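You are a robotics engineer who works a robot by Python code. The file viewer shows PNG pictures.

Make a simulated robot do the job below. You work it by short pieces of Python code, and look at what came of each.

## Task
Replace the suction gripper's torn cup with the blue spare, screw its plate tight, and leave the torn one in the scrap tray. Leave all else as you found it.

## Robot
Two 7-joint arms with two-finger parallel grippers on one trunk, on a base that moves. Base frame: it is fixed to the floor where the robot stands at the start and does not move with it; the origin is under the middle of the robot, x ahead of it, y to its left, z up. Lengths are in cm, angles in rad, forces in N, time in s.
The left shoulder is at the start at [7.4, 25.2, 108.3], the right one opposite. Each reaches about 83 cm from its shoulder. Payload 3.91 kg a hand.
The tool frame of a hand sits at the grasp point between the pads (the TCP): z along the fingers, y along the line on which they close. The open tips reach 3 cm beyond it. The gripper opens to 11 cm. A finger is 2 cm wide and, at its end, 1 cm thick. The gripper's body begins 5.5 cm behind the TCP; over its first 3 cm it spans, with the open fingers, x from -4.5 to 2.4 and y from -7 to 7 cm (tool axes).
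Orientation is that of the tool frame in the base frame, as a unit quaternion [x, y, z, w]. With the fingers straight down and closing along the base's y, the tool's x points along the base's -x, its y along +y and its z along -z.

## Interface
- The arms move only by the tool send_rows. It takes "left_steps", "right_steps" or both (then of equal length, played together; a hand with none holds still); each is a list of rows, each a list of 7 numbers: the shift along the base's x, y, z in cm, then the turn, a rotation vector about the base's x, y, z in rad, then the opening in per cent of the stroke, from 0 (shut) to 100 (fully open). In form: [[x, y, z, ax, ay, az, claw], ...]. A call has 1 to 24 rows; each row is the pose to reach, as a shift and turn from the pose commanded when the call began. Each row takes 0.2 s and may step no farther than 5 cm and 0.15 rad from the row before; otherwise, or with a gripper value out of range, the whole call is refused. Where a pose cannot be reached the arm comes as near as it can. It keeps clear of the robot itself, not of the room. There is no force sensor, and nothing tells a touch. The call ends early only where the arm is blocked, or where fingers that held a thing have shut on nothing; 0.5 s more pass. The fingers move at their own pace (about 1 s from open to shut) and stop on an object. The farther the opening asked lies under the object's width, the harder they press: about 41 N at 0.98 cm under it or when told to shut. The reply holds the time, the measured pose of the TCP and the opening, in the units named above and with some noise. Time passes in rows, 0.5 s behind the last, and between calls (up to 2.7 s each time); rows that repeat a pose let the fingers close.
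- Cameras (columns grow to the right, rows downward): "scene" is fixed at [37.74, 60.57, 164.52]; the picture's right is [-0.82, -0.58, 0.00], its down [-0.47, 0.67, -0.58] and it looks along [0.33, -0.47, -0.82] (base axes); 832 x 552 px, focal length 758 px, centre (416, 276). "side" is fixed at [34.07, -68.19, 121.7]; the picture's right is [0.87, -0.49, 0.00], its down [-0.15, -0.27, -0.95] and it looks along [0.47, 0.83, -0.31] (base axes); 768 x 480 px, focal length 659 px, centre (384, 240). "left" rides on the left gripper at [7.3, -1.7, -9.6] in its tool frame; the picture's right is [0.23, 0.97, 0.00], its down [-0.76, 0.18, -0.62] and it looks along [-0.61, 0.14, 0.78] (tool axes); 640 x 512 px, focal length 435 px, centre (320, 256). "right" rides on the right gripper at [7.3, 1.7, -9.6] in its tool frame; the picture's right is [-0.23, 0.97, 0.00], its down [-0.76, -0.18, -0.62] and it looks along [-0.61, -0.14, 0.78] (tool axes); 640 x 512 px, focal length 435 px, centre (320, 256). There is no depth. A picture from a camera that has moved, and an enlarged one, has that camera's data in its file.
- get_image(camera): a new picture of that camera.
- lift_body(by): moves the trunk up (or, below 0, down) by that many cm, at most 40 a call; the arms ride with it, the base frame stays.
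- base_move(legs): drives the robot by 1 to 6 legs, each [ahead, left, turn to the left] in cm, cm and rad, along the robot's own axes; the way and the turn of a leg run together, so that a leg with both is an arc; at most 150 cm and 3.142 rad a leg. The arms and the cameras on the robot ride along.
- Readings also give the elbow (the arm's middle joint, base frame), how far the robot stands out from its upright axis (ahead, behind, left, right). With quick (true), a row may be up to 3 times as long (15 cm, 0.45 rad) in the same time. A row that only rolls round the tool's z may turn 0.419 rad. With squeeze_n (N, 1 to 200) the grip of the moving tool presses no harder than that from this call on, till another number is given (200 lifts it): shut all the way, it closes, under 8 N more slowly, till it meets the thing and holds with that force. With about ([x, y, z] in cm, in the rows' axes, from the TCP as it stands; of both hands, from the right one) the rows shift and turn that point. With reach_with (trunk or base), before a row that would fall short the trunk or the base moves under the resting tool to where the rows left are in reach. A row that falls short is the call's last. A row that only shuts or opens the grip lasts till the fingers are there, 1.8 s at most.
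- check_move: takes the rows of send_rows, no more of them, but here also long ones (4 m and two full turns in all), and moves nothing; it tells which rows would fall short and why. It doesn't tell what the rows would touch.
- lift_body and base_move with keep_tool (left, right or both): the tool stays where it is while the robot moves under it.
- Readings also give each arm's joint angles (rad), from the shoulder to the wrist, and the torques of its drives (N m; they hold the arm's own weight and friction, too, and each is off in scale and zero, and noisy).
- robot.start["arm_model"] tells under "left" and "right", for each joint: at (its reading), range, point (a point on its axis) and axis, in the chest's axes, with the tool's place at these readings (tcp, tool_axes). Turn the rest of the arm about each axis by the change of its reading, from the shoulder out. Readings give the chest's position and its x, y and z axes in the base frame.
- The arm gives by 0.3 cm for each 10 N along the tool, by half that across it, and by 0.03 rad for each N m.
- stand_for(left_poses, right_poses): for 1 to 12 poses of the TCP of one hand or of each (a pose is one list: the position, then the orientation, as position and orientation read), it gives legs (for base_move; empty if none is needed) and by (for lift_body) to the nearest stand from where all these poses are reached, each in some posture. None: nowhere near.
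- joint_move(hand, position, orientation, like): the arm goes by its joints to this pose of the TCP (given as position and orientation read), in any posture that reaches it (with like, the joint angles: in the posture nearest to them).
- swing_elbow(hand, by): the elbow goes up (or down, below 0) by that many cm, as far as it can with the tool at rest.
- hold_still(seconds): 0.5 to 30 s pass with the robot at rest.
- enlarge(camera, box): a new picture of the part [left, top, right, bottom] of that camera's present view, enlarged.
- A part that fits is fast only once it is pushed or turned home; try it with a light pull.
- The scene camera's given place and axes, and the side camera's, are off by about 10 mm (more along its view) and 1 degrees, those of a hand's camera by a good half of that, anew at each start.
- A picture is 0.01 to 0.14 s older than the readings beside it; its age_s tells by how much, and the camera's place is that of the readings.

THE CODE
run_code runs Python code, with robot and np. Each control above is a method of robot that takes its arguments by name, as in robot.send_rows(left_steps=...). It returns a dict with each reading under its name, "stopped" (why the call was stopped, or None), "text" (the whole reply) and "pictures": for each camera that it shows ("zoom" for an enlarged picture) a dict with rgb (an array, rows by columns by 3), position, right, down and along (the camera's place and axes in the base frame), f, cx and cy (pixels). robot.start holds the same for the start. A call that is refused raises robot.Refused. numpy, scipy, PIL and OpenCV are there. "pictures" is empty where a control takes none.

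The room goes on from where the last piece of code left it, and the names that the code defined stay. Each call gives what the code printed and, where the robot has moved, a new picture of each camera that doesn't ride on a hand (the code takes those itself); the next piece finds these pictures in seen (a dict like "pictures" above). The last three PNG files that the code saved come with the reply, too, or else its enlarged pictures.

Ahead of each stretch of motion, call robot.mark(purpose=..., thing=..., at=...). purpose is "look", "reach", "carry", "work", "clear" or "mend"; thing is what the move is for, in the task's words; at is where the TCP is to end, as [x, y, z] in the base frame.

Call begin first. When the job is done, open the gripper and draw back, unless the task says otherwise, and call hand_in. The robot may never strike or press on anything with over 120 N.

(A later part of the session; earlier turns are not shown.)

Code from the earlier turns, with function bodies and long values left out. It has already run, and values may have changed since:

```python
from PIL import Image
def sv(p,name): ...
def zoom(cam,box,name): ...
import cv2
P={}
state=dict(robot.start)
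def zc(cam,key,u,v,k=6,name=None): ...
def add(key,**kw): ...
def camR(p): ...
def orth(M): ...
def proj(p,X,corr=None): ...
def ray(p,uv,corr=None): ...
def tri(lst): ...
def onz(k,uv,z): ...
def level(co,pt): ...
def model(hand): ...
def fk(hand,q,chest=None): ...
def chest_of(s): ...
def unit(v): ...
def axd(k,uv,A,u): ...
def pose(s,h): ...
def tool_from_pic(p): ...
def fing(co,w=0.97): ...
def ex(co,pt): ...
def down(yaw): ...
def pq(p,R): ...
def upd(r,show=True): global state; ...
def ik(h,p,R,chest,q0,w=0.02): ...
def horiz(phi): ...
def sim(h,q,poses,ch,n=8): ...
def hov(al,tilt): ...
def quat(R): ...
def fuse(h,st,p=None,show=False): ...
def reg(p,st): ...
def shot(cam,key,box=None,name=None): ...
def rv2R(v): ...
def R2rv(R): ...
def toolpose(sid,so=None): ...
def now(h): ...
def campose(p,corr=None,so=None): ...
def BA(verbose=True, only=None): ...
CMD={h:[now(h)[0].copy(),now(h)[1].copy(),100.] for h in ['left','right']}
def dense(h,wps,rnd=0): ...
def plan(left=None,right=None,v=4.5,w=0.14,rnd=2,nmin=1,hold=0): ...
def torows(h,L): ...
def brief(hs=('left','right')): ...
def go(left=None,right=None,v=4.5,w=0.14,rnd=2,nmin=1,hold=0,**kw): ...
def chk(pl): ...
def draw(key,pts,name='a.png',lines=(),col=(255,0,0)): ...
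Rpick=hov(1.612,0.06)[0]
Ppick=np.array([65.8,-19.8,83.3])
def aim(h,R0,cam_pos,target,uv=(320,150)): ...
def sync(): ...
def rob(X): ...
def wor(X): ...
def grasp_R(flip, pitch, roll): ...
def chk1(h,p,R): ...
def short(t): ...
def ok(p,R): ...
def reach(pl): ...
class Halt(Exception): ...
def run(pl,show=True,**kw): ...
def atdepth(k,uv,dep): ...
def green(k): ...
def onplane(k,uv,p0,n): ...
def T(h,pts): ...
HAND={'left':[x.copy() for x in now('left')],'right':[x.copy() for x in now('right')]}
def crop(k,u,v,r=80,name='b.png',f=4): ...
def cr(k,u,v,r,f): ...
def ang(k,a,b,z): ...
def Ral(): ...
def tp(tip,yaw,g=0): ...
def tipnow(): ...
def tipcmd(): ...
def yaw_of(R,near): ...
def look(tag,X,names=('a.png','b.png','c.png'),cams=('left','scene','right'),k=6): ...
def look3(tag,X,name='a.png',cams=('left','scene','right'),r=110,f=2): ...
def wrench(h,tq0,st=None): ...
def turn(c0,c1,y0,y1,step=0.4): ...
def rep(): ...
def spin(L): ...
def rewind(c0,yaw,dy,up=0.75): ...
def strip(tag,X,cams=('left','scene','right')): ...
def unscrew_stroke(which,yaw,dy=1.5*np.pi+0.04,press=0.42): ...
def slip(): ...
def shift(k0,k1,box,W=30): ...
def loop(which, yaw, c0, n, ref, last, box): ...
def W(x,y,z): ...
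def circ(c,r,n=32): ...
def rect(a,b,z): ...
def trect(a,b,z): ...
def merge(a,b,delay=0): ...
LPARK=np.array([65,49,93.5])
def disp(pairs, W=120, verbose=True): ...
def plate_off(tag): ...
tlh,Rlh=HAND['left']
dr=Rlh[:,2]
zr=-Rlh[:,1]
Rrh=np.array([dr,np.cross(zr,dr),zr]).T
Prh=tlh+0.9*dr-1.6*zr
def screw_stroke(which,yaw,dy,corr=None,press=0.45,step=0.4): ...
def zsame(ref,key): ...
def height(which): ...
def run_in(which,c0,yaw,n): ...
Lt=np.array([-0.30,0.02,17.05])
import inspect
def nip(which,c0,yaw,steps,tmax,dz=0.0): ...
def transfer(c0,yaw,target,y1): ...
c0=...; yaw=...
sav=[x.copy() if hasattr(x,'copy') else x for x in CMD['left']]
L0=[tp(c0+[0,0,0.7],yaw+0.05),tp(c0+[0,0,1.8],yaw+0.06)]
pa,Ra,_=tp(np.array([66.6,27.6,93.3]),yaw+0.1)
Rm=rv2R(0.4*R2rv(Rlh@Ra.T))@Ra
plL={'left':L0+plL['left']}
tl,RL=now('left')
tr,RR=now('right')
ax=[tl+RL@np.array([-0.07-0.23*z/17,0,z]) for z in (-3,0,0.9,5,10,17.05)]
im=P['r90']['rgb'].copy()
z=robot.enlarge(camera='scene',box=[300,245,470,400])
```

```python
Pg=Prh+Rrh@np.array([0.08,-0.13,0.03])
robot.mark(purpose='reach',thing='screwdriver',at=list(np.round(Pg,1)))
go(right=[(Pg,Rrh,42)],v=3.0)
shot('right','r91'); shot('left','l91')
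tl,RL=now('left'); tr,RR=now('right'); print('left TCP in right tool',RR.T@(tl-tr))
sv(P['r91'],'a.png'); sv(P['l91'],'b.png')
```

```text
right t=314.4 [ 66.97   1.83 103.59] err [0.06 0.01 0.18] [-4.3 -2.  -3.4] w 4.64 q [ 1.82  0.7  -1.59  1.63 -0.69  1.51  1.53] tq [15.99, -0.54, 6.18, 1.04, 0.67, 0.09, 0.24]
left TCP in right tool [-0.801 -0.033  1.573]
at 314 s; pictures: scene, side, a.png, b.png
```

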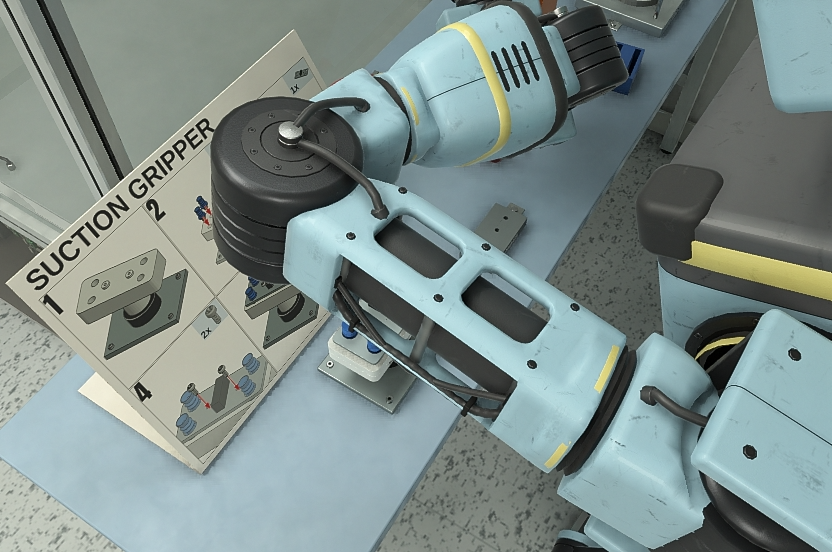

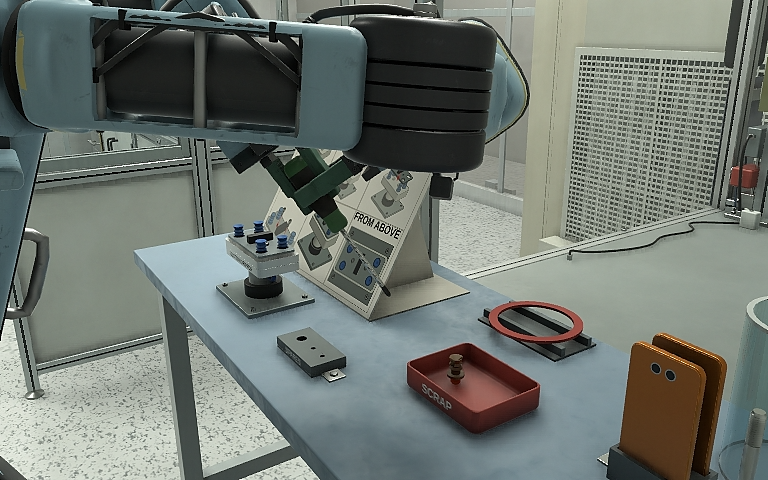

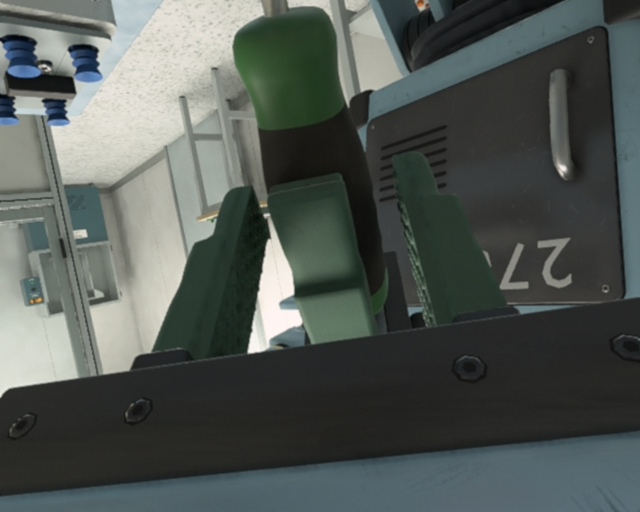

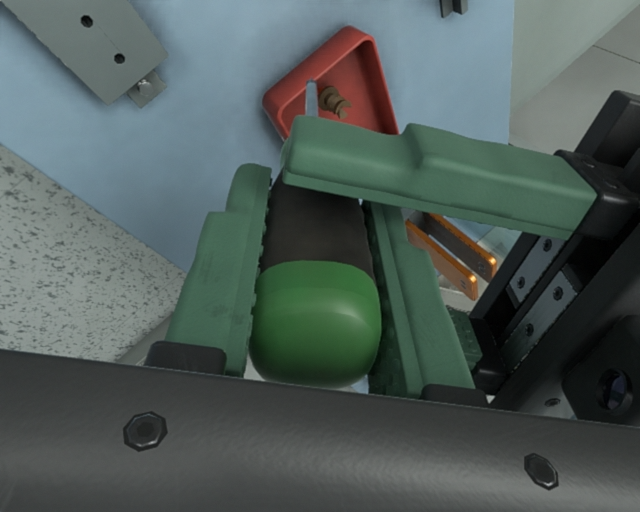

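```python
run({'right':[(CMD['right'][0],CMD['right'][1],0)]},squeeze_n=25)
print(state['left_gripper_width'],state['right_gripper_width'])
shot('right','r92'); shot('left','l92')
tl,RL=now('left'); tr,RR=now('right'); print('left TCP in right tool',RR.T@(tl-tr),'tip in right tool',RR.T@(tipnow()-tr))
Image.fromarray(np.hstack([P['r92']['rgb'],P['r24']['rgb']])).save('a.png'); Image.fromarray(np.hstack([P['l92']['rgb'],P['l25']['rgb']])).save('b.png')
```

```text
right t=315.3 [ 66.9    1.8  103.56] err [-0.01 -0.03  0.15] [ 1.9  3.  -2.6] w 3.31 q [ 1.82  0.7  -1.58  1.63 -0.69  1.52  1.52] tq [16.19, -0.87, 6.13, 0.75, 0.71, 0.18, 0.2]
2.87 3.31
left TCP in right tool [-0.792 -0.099  1.53 ] tip in right tool [16.257  0.242  1.489]
at 315 s; pictures: scene, side, a.png, b.png
```

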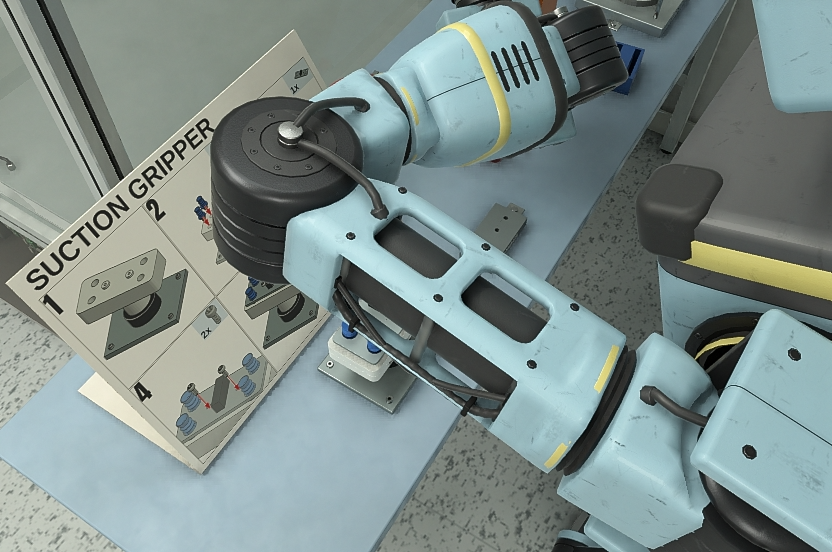

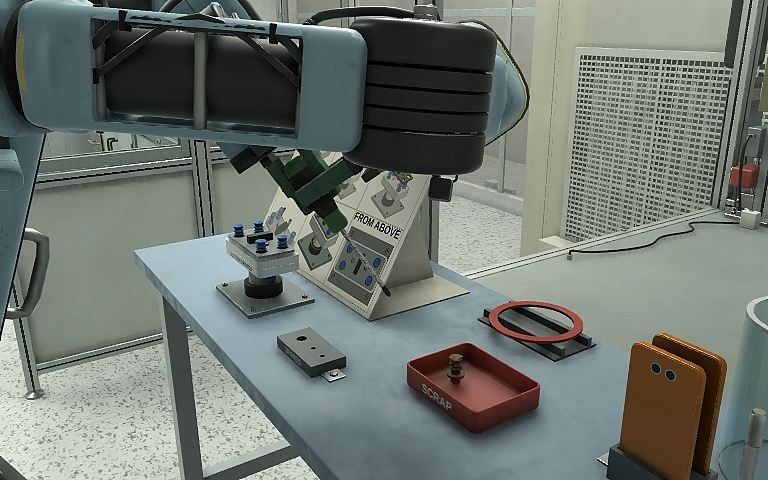

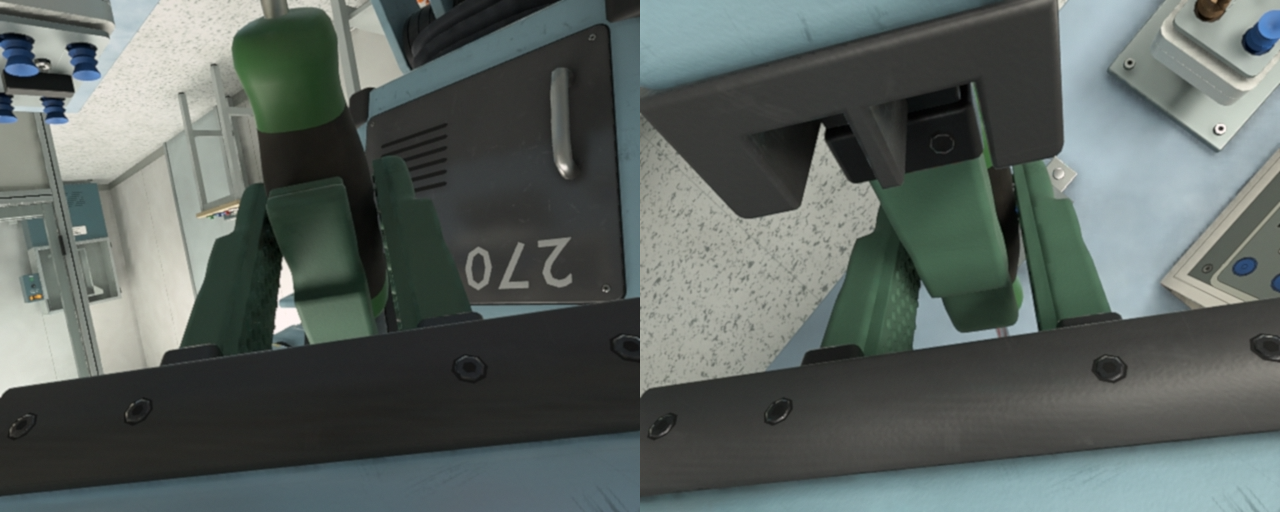

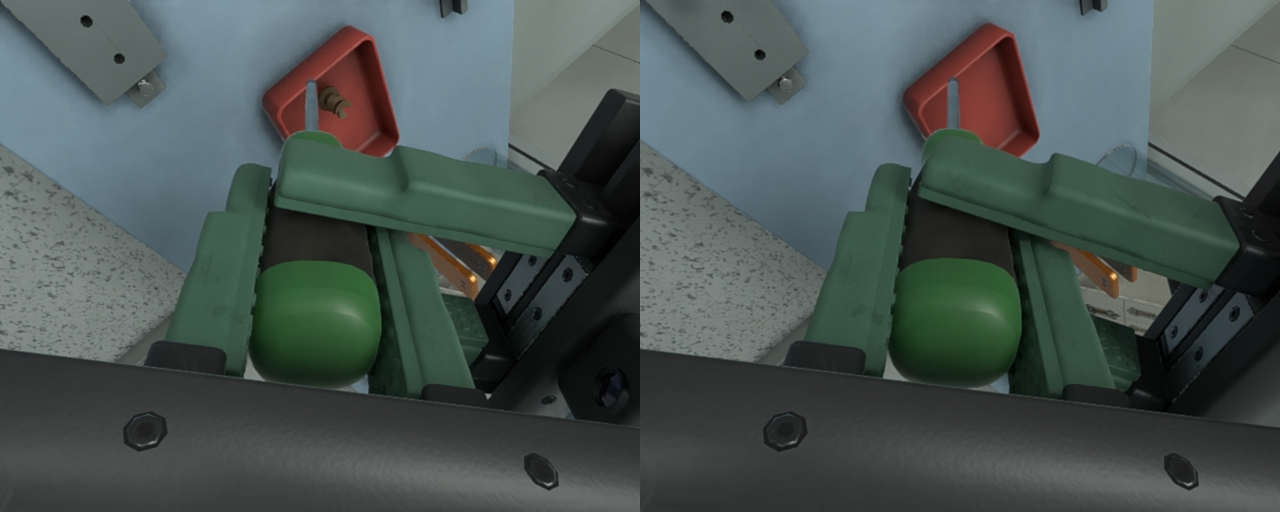

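```python
robot.mark(purpose='clear',thing='screwdriver',at=list(np.round(tlh-9*dr,1)))
run({'left':[(CMD['left'][0],CMD['left'][1],42)]})
print(state['left_gripper_width'],state['right_gripper_width'])
shot('right','r93'); shot('left','l93')
print('collar shift',shift('r92','r93',(225,0,355,140)))
Image.fromarray(np.hstack([P['r93']['rgb'],P['l93']['rgb']])).save('a.png')
print(LPARK)
print(robot.start['left_position'],robot.start['right_position'],state['robot x, y, heading'])
```

```text
left t=315.9 [ 65.44   2.86 103.35] err [0.09 0.03 0.03] [2.4 1.2 0.6] w 4.55 q [ 2.06  0.09 -1.71  2.03  1.03 -1.25 -0.14] tq [17.28, 0.83, 9.18, -1.15, -0.55, 0.15, -0.07]
4.55 3.31
collar shift (0.01, 0.49, 1.0)
[65.  49.  93.5]
[35.69, 35.51, 106.58] [43.05, -3.92, 113.04] [26.81, 13.35, 0.013]
at 316 s; pictures: scene, side, a.png
```

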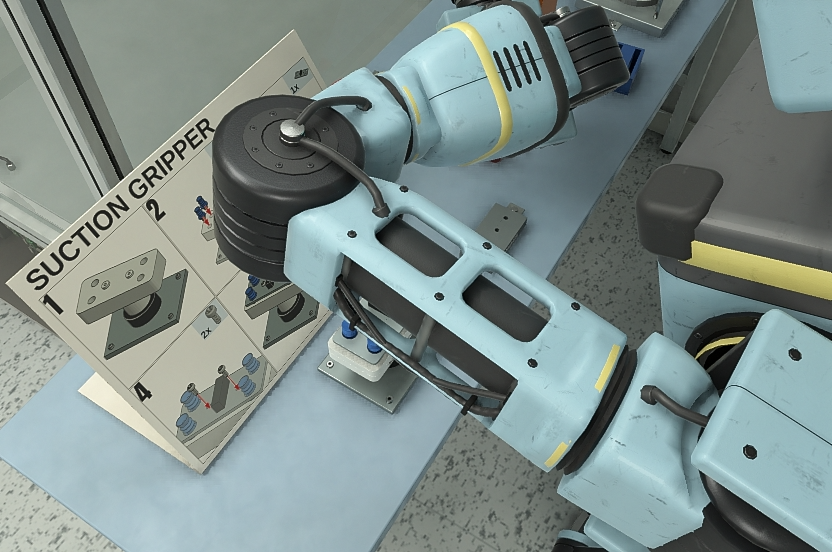

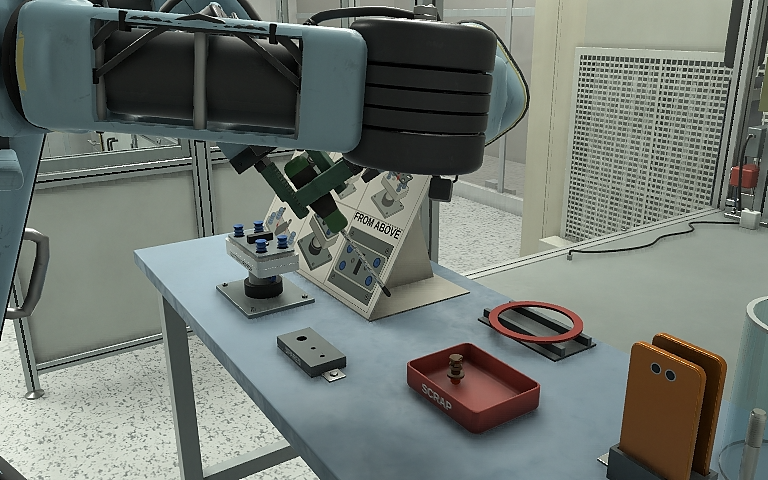

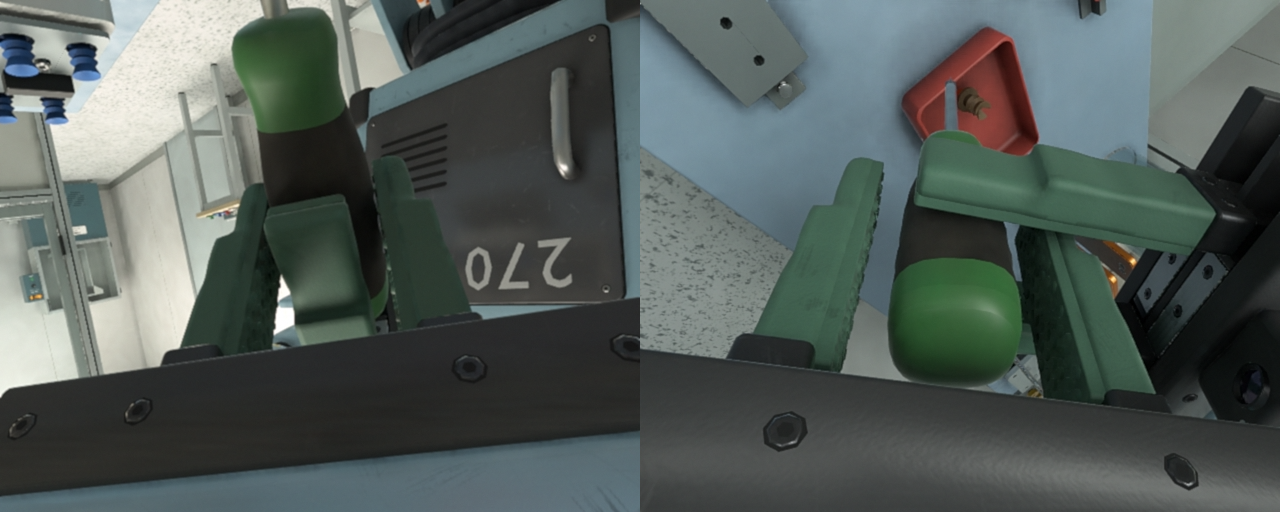

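```python
Rt=np.array([16.26,0.24,1.49])
Rlay=hov(1.612+0.012,0.06)[0]
Play=np.array([66.0,-24.2,81.45])-Rlay@np.array([0,0,1.52]); print(Play,Play+Rlay@Rt)
Lend=np.array([58,42,107.]); RLend=down(-2.0)
plL=plan(left=[(tlh-10*dr,Rlh,42),(Lend,RLend,60)],v=3.6,w=0.12,rnd=2)
Rm=rv2R(0.45*R2rv(Rlay@Rrh.T))@Rrh
plR=plan(right=[((65.5,-10,102.5),Rm,0),(Play+[0,0.5,10.5],Rlay,0),(Play+[0,0,2.5],Rlay,0)],v=3.5,w=0.125,rnd=2.5)
pl=merge(plL,plR,4)
for (pl_,Rl_,_),(p_,R_,g) in zip(pl['left'],pl['right']): print(pl_.round(1),p_.round(1),'tip',(p_+R_@Rt).round(1),'cam',(p_+R_@[7.3,1.7,-9.6]).round(1),'wrist',(p_+R_@[0,0,-20]).round(1))
chk(pl)
sim('left',np.array(state['left_joint angles']),[(x[0],x[1]) for x in plL['left'][2::4]]+[(Lend,RLend)],chest_of(state));
sim('right',np.array(state['right_joint angles']),[(x[0],x[1]) for x in plR['right'][2::3]]+[(Play,Rlay)],chest_of(state));
sv(P['scene0'],'a.png'); sv(P['side0'],'b.png')
```

```text
[ 65.995 -24.109  82.967] [65.376 -7.978 80.505]
[ 64.7   3.3 104.4] [ 66.9   1.8 103.4] tip [73.2 -3.2 89.2] cam [ 75.5  -6.7 102.9] wrist [ 80.1  -8.  114.8]
[ 63.5   4.2 106.7] [ 66.9   1.8 103.4] tip [73.2 -3.2 89.2] cam [ 75.5  -6.7 102.9] wrist [ 80.1  -8.  114.8]
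[ 61.9   5.4 109.5] [ 66.9   1.8 103.4] tip [73.2 -3.2 89.2] cam [ 75.5  -6.7 102.9] wrist [ 80.1  -8.  114.8]
[ 60.7   7.7 111.3] [ 66.9   1.8 103.4] tip [73.2 -3.2 89.2] cam [ 75.5  -6.7 102.9] wrist [ 80.1  -8.  114.8]
[ 60.4  11.  110.9] [ 66.8   1.3 103.4] tip [73.6 -3.3 89.3] cam [ 75.9  -6.9 103. ] wrist [ 80.2  -8.1 115. ]
[ 60.1  14.4 110.5] [ 66.7   0.2 103.3] tip [74.4 -3.5 89.4] cam [ 76.4  -7.2 103.1] wrist [ 80.4  -8.2 115.2]
[ 59.9  17.8 110.1] [ 66.6  -1.2 103.2] tip [75.3 -3.6 89.6] cam [ 77.   -7.5 103.3] wrist [ 80.4  -8.5 115.6]
[ 59.6  21.1 109.6] [ 66.4  -2.5 103.1] tip [76.  -3.6 89.9] cam [ 77.4  -7.7 103.6] wrist [ 80.3  -8.7 116. ]
[ 59.4  24.5 109.2] [ 66.2  -3.9 103. ] tip [76.5 -3.5 90.3] cam [ 77.7  -7.8 103.9] wrist [ 80.1  -8.9 116.5]
[ 59.1  27.9 108.8] [ 66.1  -5.2 102.9] tip [76.9 -3.4 90.8] cam [ 77.8  -8.  104.3] wrist [ 79.7  -9.1 116.9]
[ 58.8  31.2 108.4] [ 65.9  -6.6 102.8] tip [77.  -3.3 91.3] cam [ 77.8  -8.1 104.8] wrist [ 79.2  -9.4 117.4]
[ 58.6  34.6 107.9] [ 65.7  -8.  102.7] tip [77.  -3.1 91.9] cam [ 77.6  -8.2 105.2] wrist [ 78.5  -9.8 117.9]
[ 58.3  38.  107.5] [ 65.6  -9.3 102.5] tip [76.8 -3.  92.5] cam [ 77.3  -8.4 105.7] wrist [ 77.7 -10.2 118.4]
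[ 58.1  40.7 107.2] [ 65.5 -10.6 102.1] tip [76.4 -2.8 92.8] cam [ 76.9  -8.6 105.9] wrist [ 76.9 -10.7 118.5]
[ 58.  42. 107.] [ 65.6 -11.9 101.2] tip [76.  -2.7 92.7] cam [ 76.5  -8.8 105.7] wrist [ 76.1 -11.3 118.2]
[ 58.  42. 107.] [ 65.6 -13.2 100.4] tip [75.4 -2.7 92.6] cam [ 75.9  -9.  105.5] wrist [ 75.1 -12.  117.9]
[ 58.  42. 107.] [ 65.7 -14.5  99.5] tip [74.6 -2.8 92.6] cam [ 75.2  -9.4 105.2] wrist [ 74.1 -12.8 117.6]
[ 58.  42. 107.] [ 65.7 -15.8  98.7] tip [73.7 -2.9 92.5] cam [ 74.3  -9.9 105. ] wrist [ 73.1 -13.7 117.2]
[ 58.  42. 107.] [ 65.8 -17.   97.8] tip [72.6 -3.3 92.4] cam [ 73.3 -10.5 104.7] wrist [ 71.9 -14.8 116.7]
[ 58.  42. 107.] [ 65.8 -18.3  97. ] tip [71.4 -3.7 92.2] cam [ 72.3 -11.2 104.4] wrist [ 70.7 -16.  116.2]
[ 58.  42. 107.] [ 65.8 -19.6  96.1] tip [70.1 -4.4 92. ] cam [ 71.2 -12.  104.1] wrist [ 69.6 -17.3 115.7]
[ 58.  42. 107.] [ 65.9 -20.9  95.3] tip [68.6 -5.2 91.8] cam [ 70.  -13.  103.7] wrist [ 68.4 -18.8 115. ]
[ 58.  42. 107.] [ 65.9 -22.1  94.4] tip [67.1 -6.1 91.5] cam [ 68.7 -14.2 103.2] wrist [ 67.2 -20.4 114.3]
[ 58.  42. 107.] [ 66.  -23.4  92.9] tip [65.6 -7.3 90.4] cam [ 67.5 -15.5 102. ] wrist [ 66.1 -22.2 112.9]
[ 58.  42. 107.] [ 66.  -23.9  89.6] tip [65.4 -7.7 87.1] cam [ 67.3 -15.9  98.7] wrist [ 65.9 -22.7 109.5]
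[ 58.  42. 107.] [ 66.  -24.   86.8] tip [65.4 -7.9 84.4] cam [ 67.3 -16.1  96. ] wrist [ 65.9 -22.8 106.8]
[ 58.  42. 107.] [ 66.  -24.1  85.5] tip [65.4 -8.  83. ] cam [ 67.3 -16.2  94.6] wrist [ 65.9 -22.9 105.4]
27 every row is in reach
left [ 61.931   5.401 109.46 ] 0.0 [ 2.18  0.15 -1.59  2.18  1.18 -1.34 -0.1 ] 0.0 [ 63.  41. 128.]
left [ 59.887  17.77  110.067] 0.21 [ 2.22  0.5  -1.55  2.4   1.47 -1.37 -0.21] 0.0 [ 60.  52. 129.]
left [ 58.839  31.231 108.363] 0.24 [ 2.21  0.93 -1.58  2.48  1.7  -1.47 -0.52] 0.0 [ 52.  64. 126.]
left [ 58.  42. 107.] 0.19 [ 2.21  1.24 -1.64  2.43  1.78 -1.63 -0.82] 0.0 [ 44.  69. 124.]
left [ 58.  42. 107.] 0.0 [ 2.21  1.24 -1.64  2.43  1.78 -1.63 -0.82] 0.0 [ 44.  69. 124.]
right [ 66.552  -1.162 103.18 ] 0.27 [ 1.96  0.69 -1.78  1.62 -0.66  1.58  1.2 ] 0.0 [ 59. -31. 120.]
right [ 66.067  -5.239 102.866] 0.37 [ 2.07  0.71 -1.89  1.66 -0.75  1.66  0.84] 0.0 [ 59. -31. 123.]
right [ 65.584  -9.314 102.543] 0.37 [ 2.15  0.77 -1.95  1.75 -0.89  1.69  0.51] 0.0 [ 57. -33. 125.]
right [ 65.616 -13.193 100.381] 0.37 [ 2.15  0.86 -1.96  1.86 -1.12  1.67  0.2 ] 0.0 [ 55. -35. 124.]
right [ 65.756 -17.031  97.833] 0.37 [ 2.08  1.   -1.91  1.97 -1.37  1.63 -0.11] 0.0 [ 52. -38. 122.]
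right [ 65.895 -20.869  95.286] 0.37 [ 1.93  1.17 -1.77  2.07 -1.62  1.56 -0.48] 0.0 [ 48. -41. 119.]
right [ 65.995 -23.853  89.557] 0.26 [ 1.59  1.28 -1.57  2.08 -1.85  1.39 -0.78] 0.0 [ 44. -43. 116.]
right [ 65.995 -24.109  82.967] 0.0 [ 1.39  1.22 -1.52  1.97 -1.97  1.28 -0.79] 0.0 [ 44. -42. 113.]
at 316 s; pictures: scene, side, a.png, b.png
```

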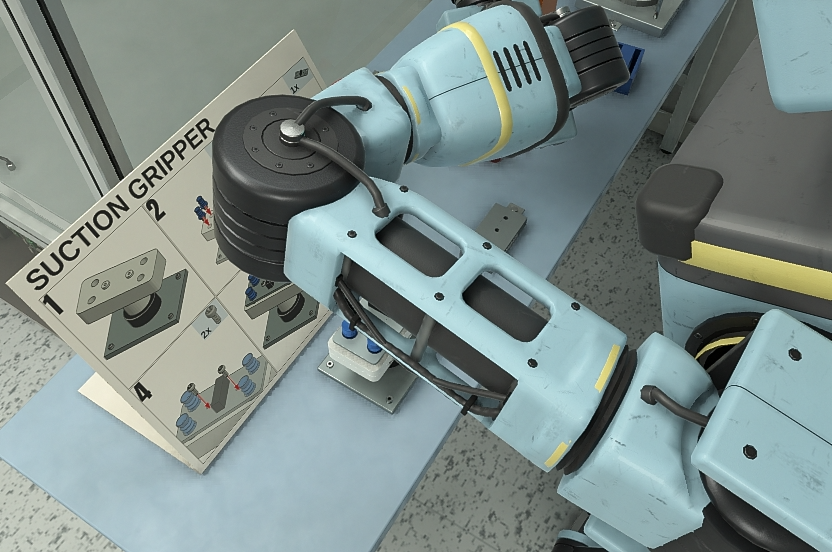

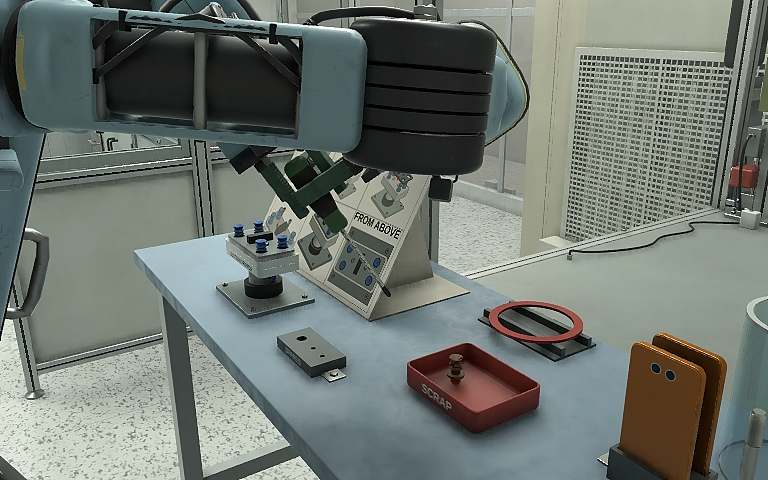

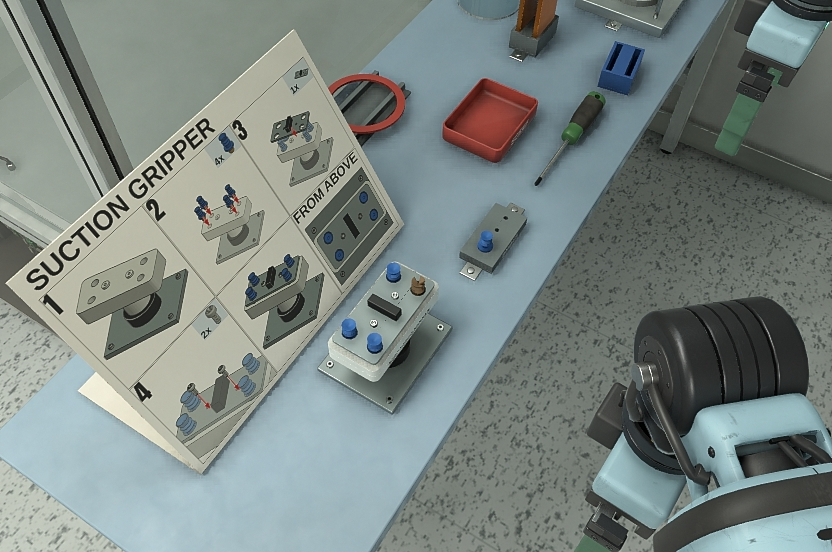

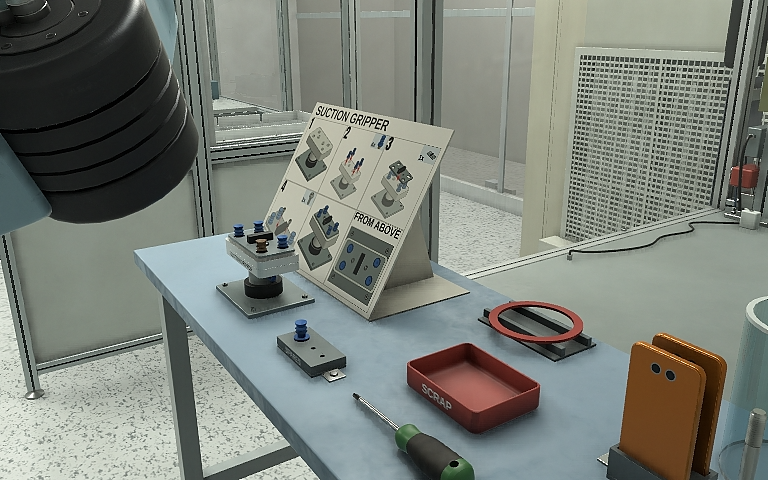

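```python
o1=onz('scene0',(535,58),79.87); o2=onz('scene0',(627,95),79.87); print('orange holder corner',o1,'blue box corner',o2)
assert o1[1]<-31 and o2[1]<-31
Lend=np.array([64,47,101.]); RLend=down(-2.0)
plL=plan(left=[(tlh-10*dr,Rlh,42),(Lend,RLend,70)],v=3.6,w=0.12,rnd=2)
pl=merge(plL,plR,4)
robot.mark(purpose='carry',thing='screwdriver',at=list(np.round(Play,1)))
run(pl)
shot('right','r94'); print('collar shift',shift('r93','r94',(235,10,345,135)))
tr,RR=now('right')
shot('side','d94',[330,300,560,480],'b.png'); draw('d94',[tr+RR@Rt,tr+RR@[0,0,1.52]],'b.png')
shot('scene','s94',[500,60,680,200],'c.png'); draw('s94',[tr+RR@Rt,tr+RR@[0,0,1.52]],'c.png')
sv(P['r94'],'a.png')
print(height('l'),height('r'))
```

```text
orange holder corner [ 79.656 -32.585  79.87 ] blue box corner [ 63.31 -33.52  79.87]
left t=322.2 [ 63.92  47.04 101.01] err [-0.08  0.04  0.01] [-0.1 -3.2 -1.7] w 7.64 q [ 2.07  1.28 -1.74  2.22  1.59 -1.53 -1.08] tq [12.23, -1.27, 8.58, -0.78, -0.04, 0.07, 0.0]
right t=322.2 [ 66.05 -24.09  85.46] err [ 0.06  0.01 -0.01] [ 1.2 -0.4 -3.3] w 3.3 q [ 1.64  1.25 -1.73  2.02 -1.9   1.27 -0.77] tq [9.95, 2.11, 5.54, 1.68, -0.05, 0.02, 0.15]
collar shift (-30.0, 30.0, 0.62)
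(np.float64(0.001), (-0.08, -0.02, 0.92)) (np.float64(-0.002), (-0.09, 0.05, 0.59))
at 322 s; pictures: scene, side, b.png, c.png, a.png
```

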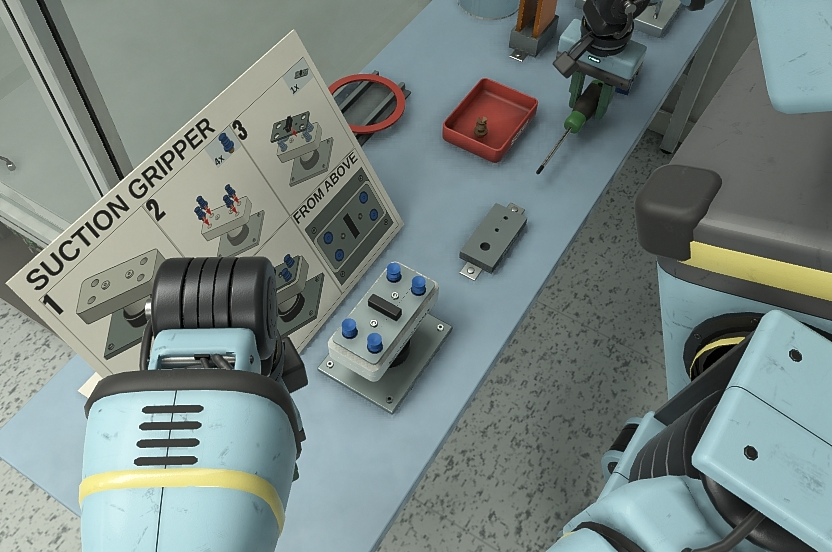

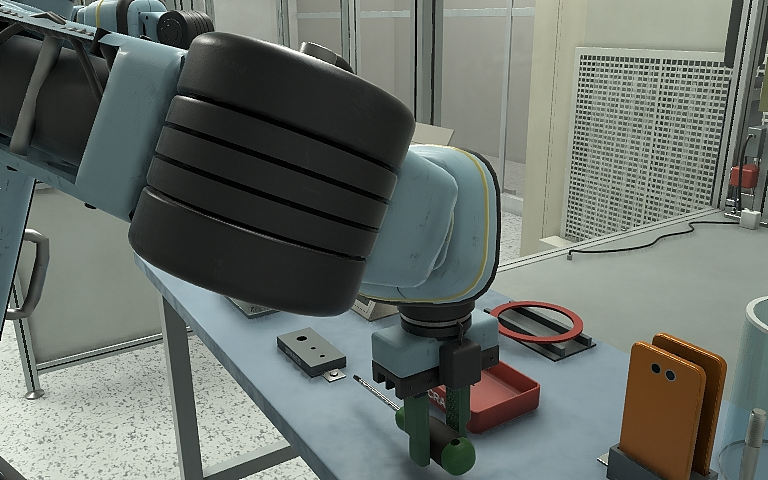

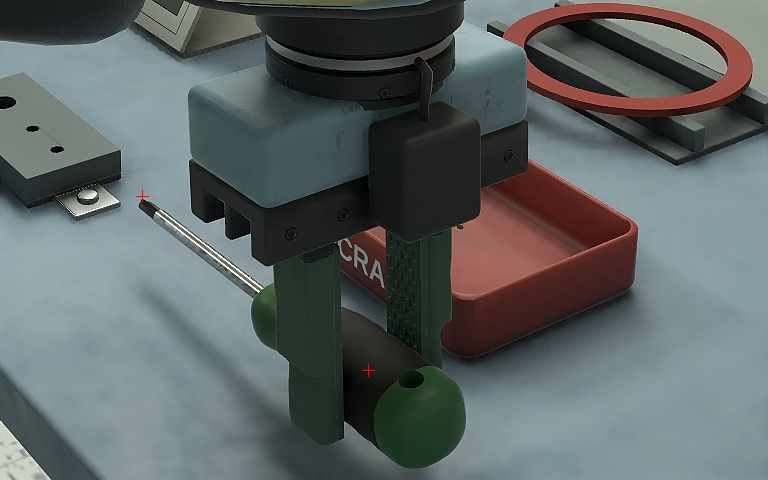

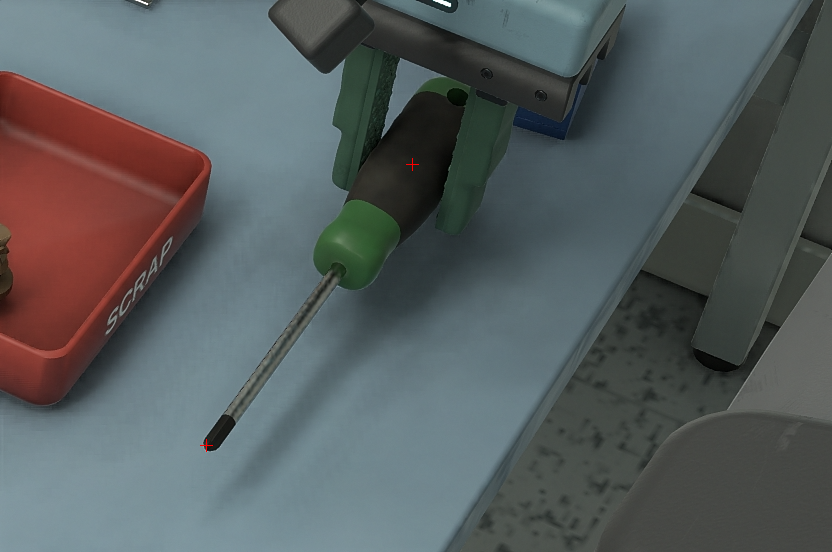

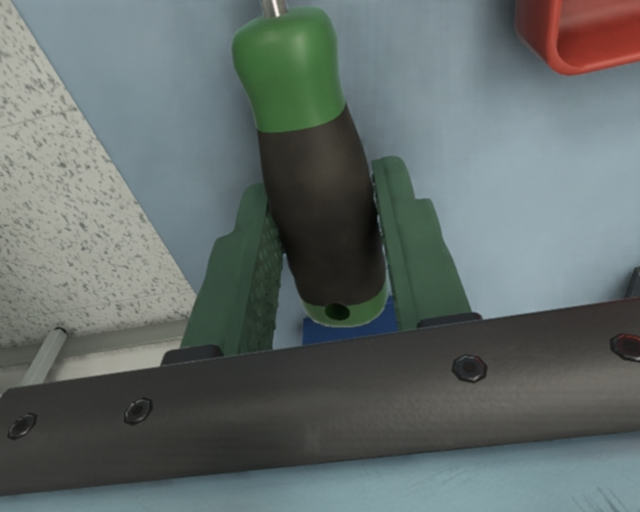

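```python
tqr=np.array(state['right_joint torques'])
run({'right':[(Play+[0,0,1.3],Rlay,0),(Play+[0,0,0.5],Rlay,0),(Play+[0,0,0.03],Rlay,0)]})
print(wrench('right',tqr))
zsame('d_sd6','d95'); zsame('s_sd6','s95')
Image.fromarray(np.hstack([P['d_sd6']['rgb'],P['d95']['rgb']])).save('a.png') if P['d95']['rgb'].shape==P['d_sd6']['rgb'].shape else None
Image.fromarray(np.hstack([P['s_sd6']['rgb'],P['s95']['rgb']])).save('b.png')
shot('right','r95',None,'c.png')
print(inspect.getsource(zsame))
```

```text
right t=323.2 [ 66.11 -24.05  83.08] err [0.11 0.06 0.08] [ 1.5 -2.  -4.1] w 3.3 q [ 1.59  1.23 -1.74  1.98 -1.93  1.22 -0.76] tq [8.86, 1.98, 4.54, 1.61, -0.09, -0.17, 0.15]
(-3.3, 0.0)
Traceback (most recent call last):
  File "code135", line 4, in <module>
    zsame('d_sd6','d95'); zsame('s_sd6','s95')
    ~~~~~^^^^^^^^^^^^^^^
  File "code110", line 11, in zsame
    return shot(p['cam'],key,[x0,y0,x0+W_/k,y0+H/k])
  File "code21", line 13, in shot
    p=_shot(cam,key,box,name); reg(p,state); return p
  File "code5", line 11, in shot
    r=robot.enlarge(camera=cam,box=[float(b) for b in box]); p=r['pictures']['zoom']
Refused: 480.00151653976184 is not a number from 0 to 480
at 323 s; pictures: scene, side
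```

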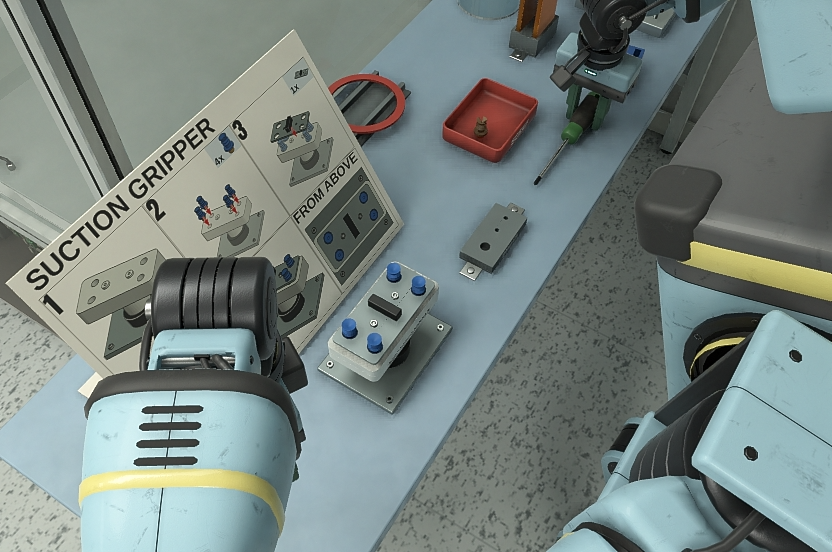

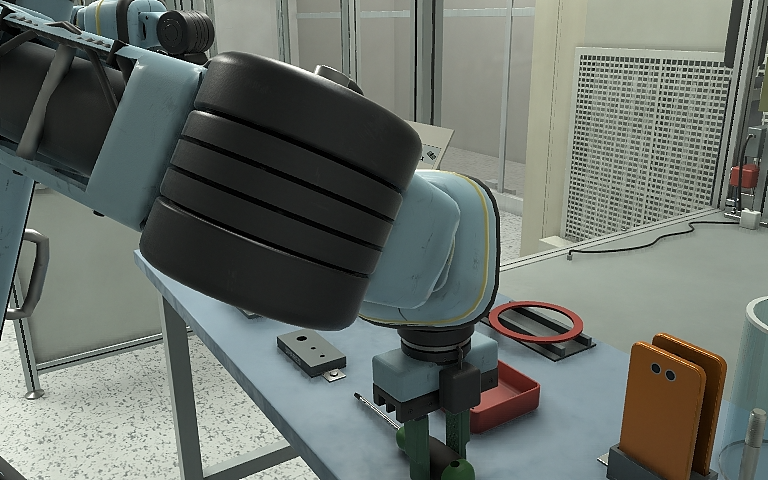

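```python
Pend=np.array([62,-23,101.])
robot.mark(purpose='clear',thing='screwdriver',at=list(Pend))
run({'right':[(CMD['right'][0],Rlay,48)]})
go(right=[(Play+[0,0,6],Rlay,55),(Pend,Rlay,70)],v=3.6)
shot('scene','sE'); shot('side','dE')
Image.fromarray(np.hstack([P['scene0']['rgb'][0:430,290:700],P['sE']['rgb'][0:430,290:700]])).resize((1640,860)).save('a.png')
shot('scene','sE_g',[315,255,465,395]); shot('scene','sE_t',[430,70,630,200])
Image.fromarray(np.hstack([P['sE_g']['rgb'],P['sE_t']['rgb']])).save('b.png')
shot('left','lE'); shot('right','rE')
Image.fromarray(np.hstack([P['lE']['rgb'],P['rE']['rgb']])).save('c.png')
print(height('l'),height('r'))
```

```text
right t=323.8 [ 66.08 -24.13  83.01] err [ 0.08 -0.02  0.01] [ 0.6 -1.7  0.3] w 5.25 q [ 1.59  1.23 -1.74  1.98 -1.93  1.22 -0.77] tq [9.11, 1.84, 4.46, 2.07, 0.06, 0.17, 0.26]
right t=325.8 [ 62.14 -22.99 100.9 ] err [ 0.14  0.01 -0.1 ] [0.3 5.5 3.7] w 7.82 q [ 1.84  1.4  -1.48  2.29 -1.61  1.64 -0.73] tq [8.54, -1.04, 5.12, 0.07, -0.07, 0.15, 0.25]
(np.float64(0.001), (-0.08, -0.02, 0.92)) (np.float64(-0.002), (-0.09, 0.05, 0.59))
at 326 s; pictures: scene, side, a.png, b.png, c.png
```

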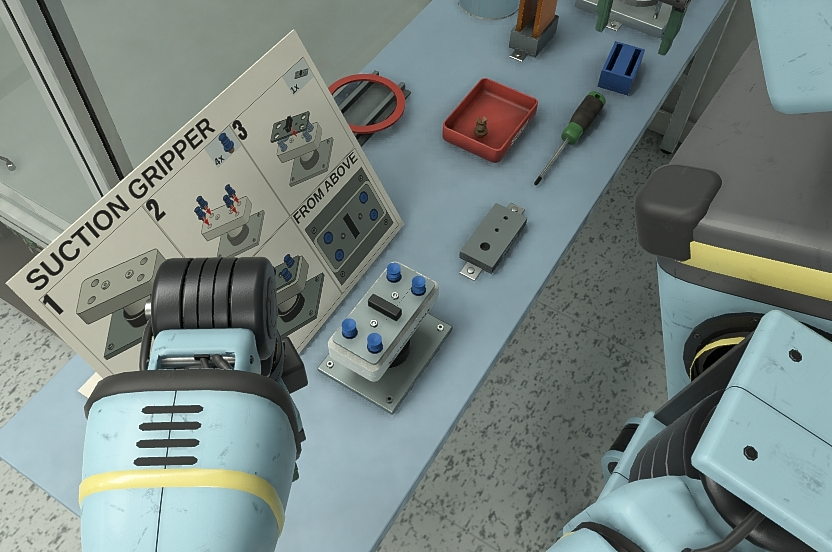

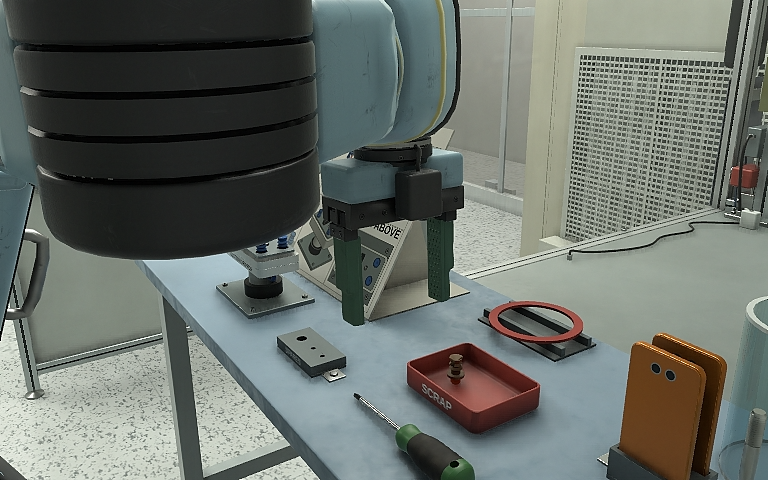

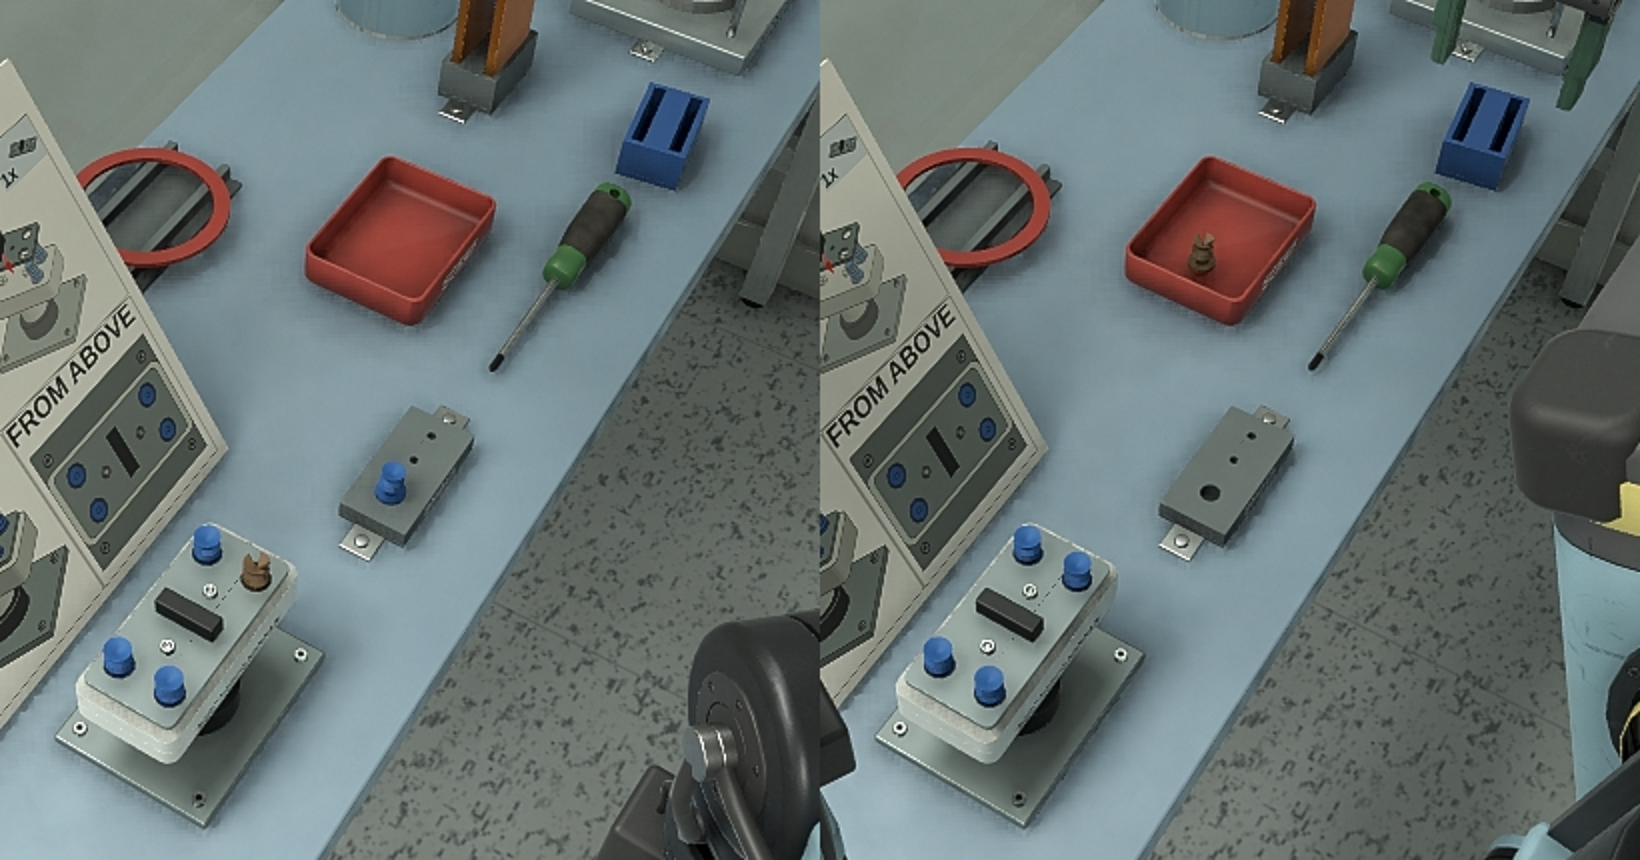

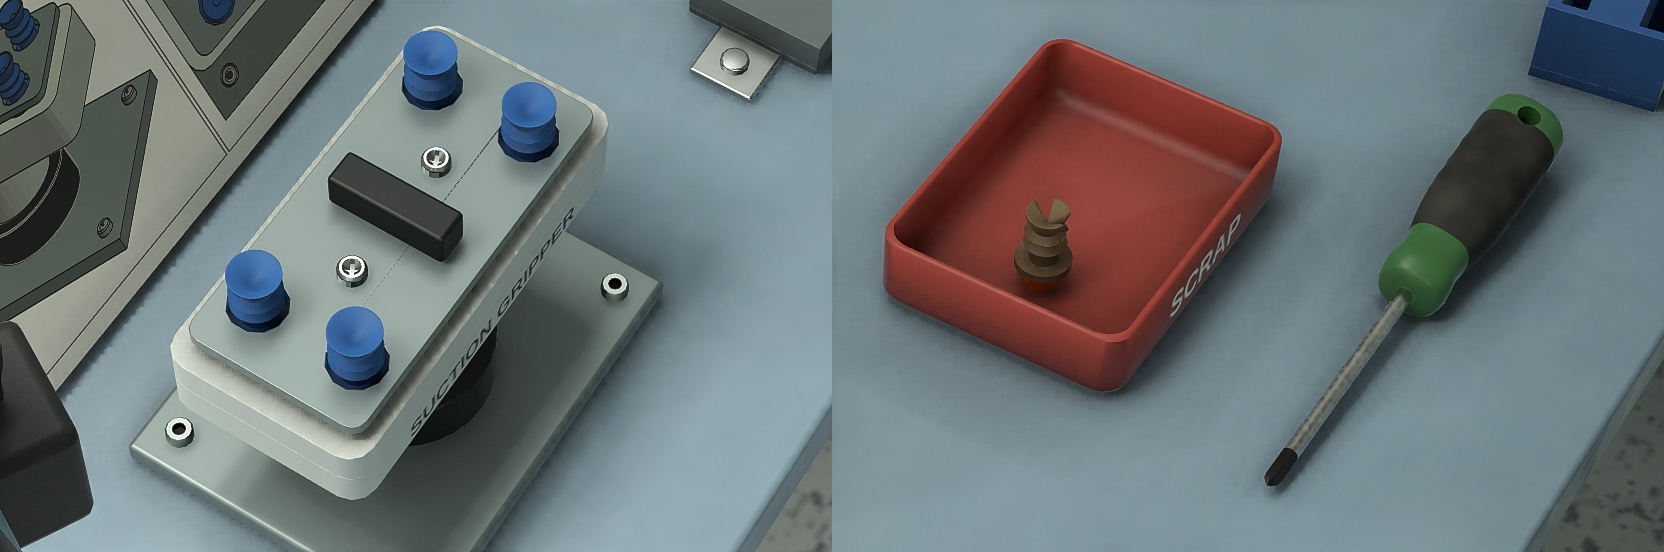

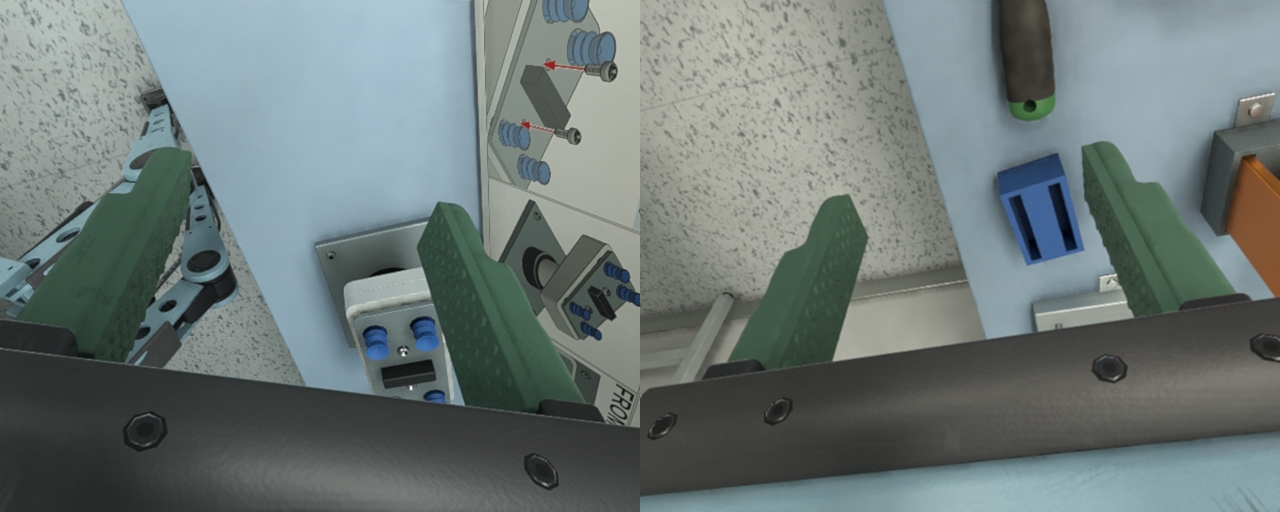

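Request:
hand_in()

```text
Handed in.
```

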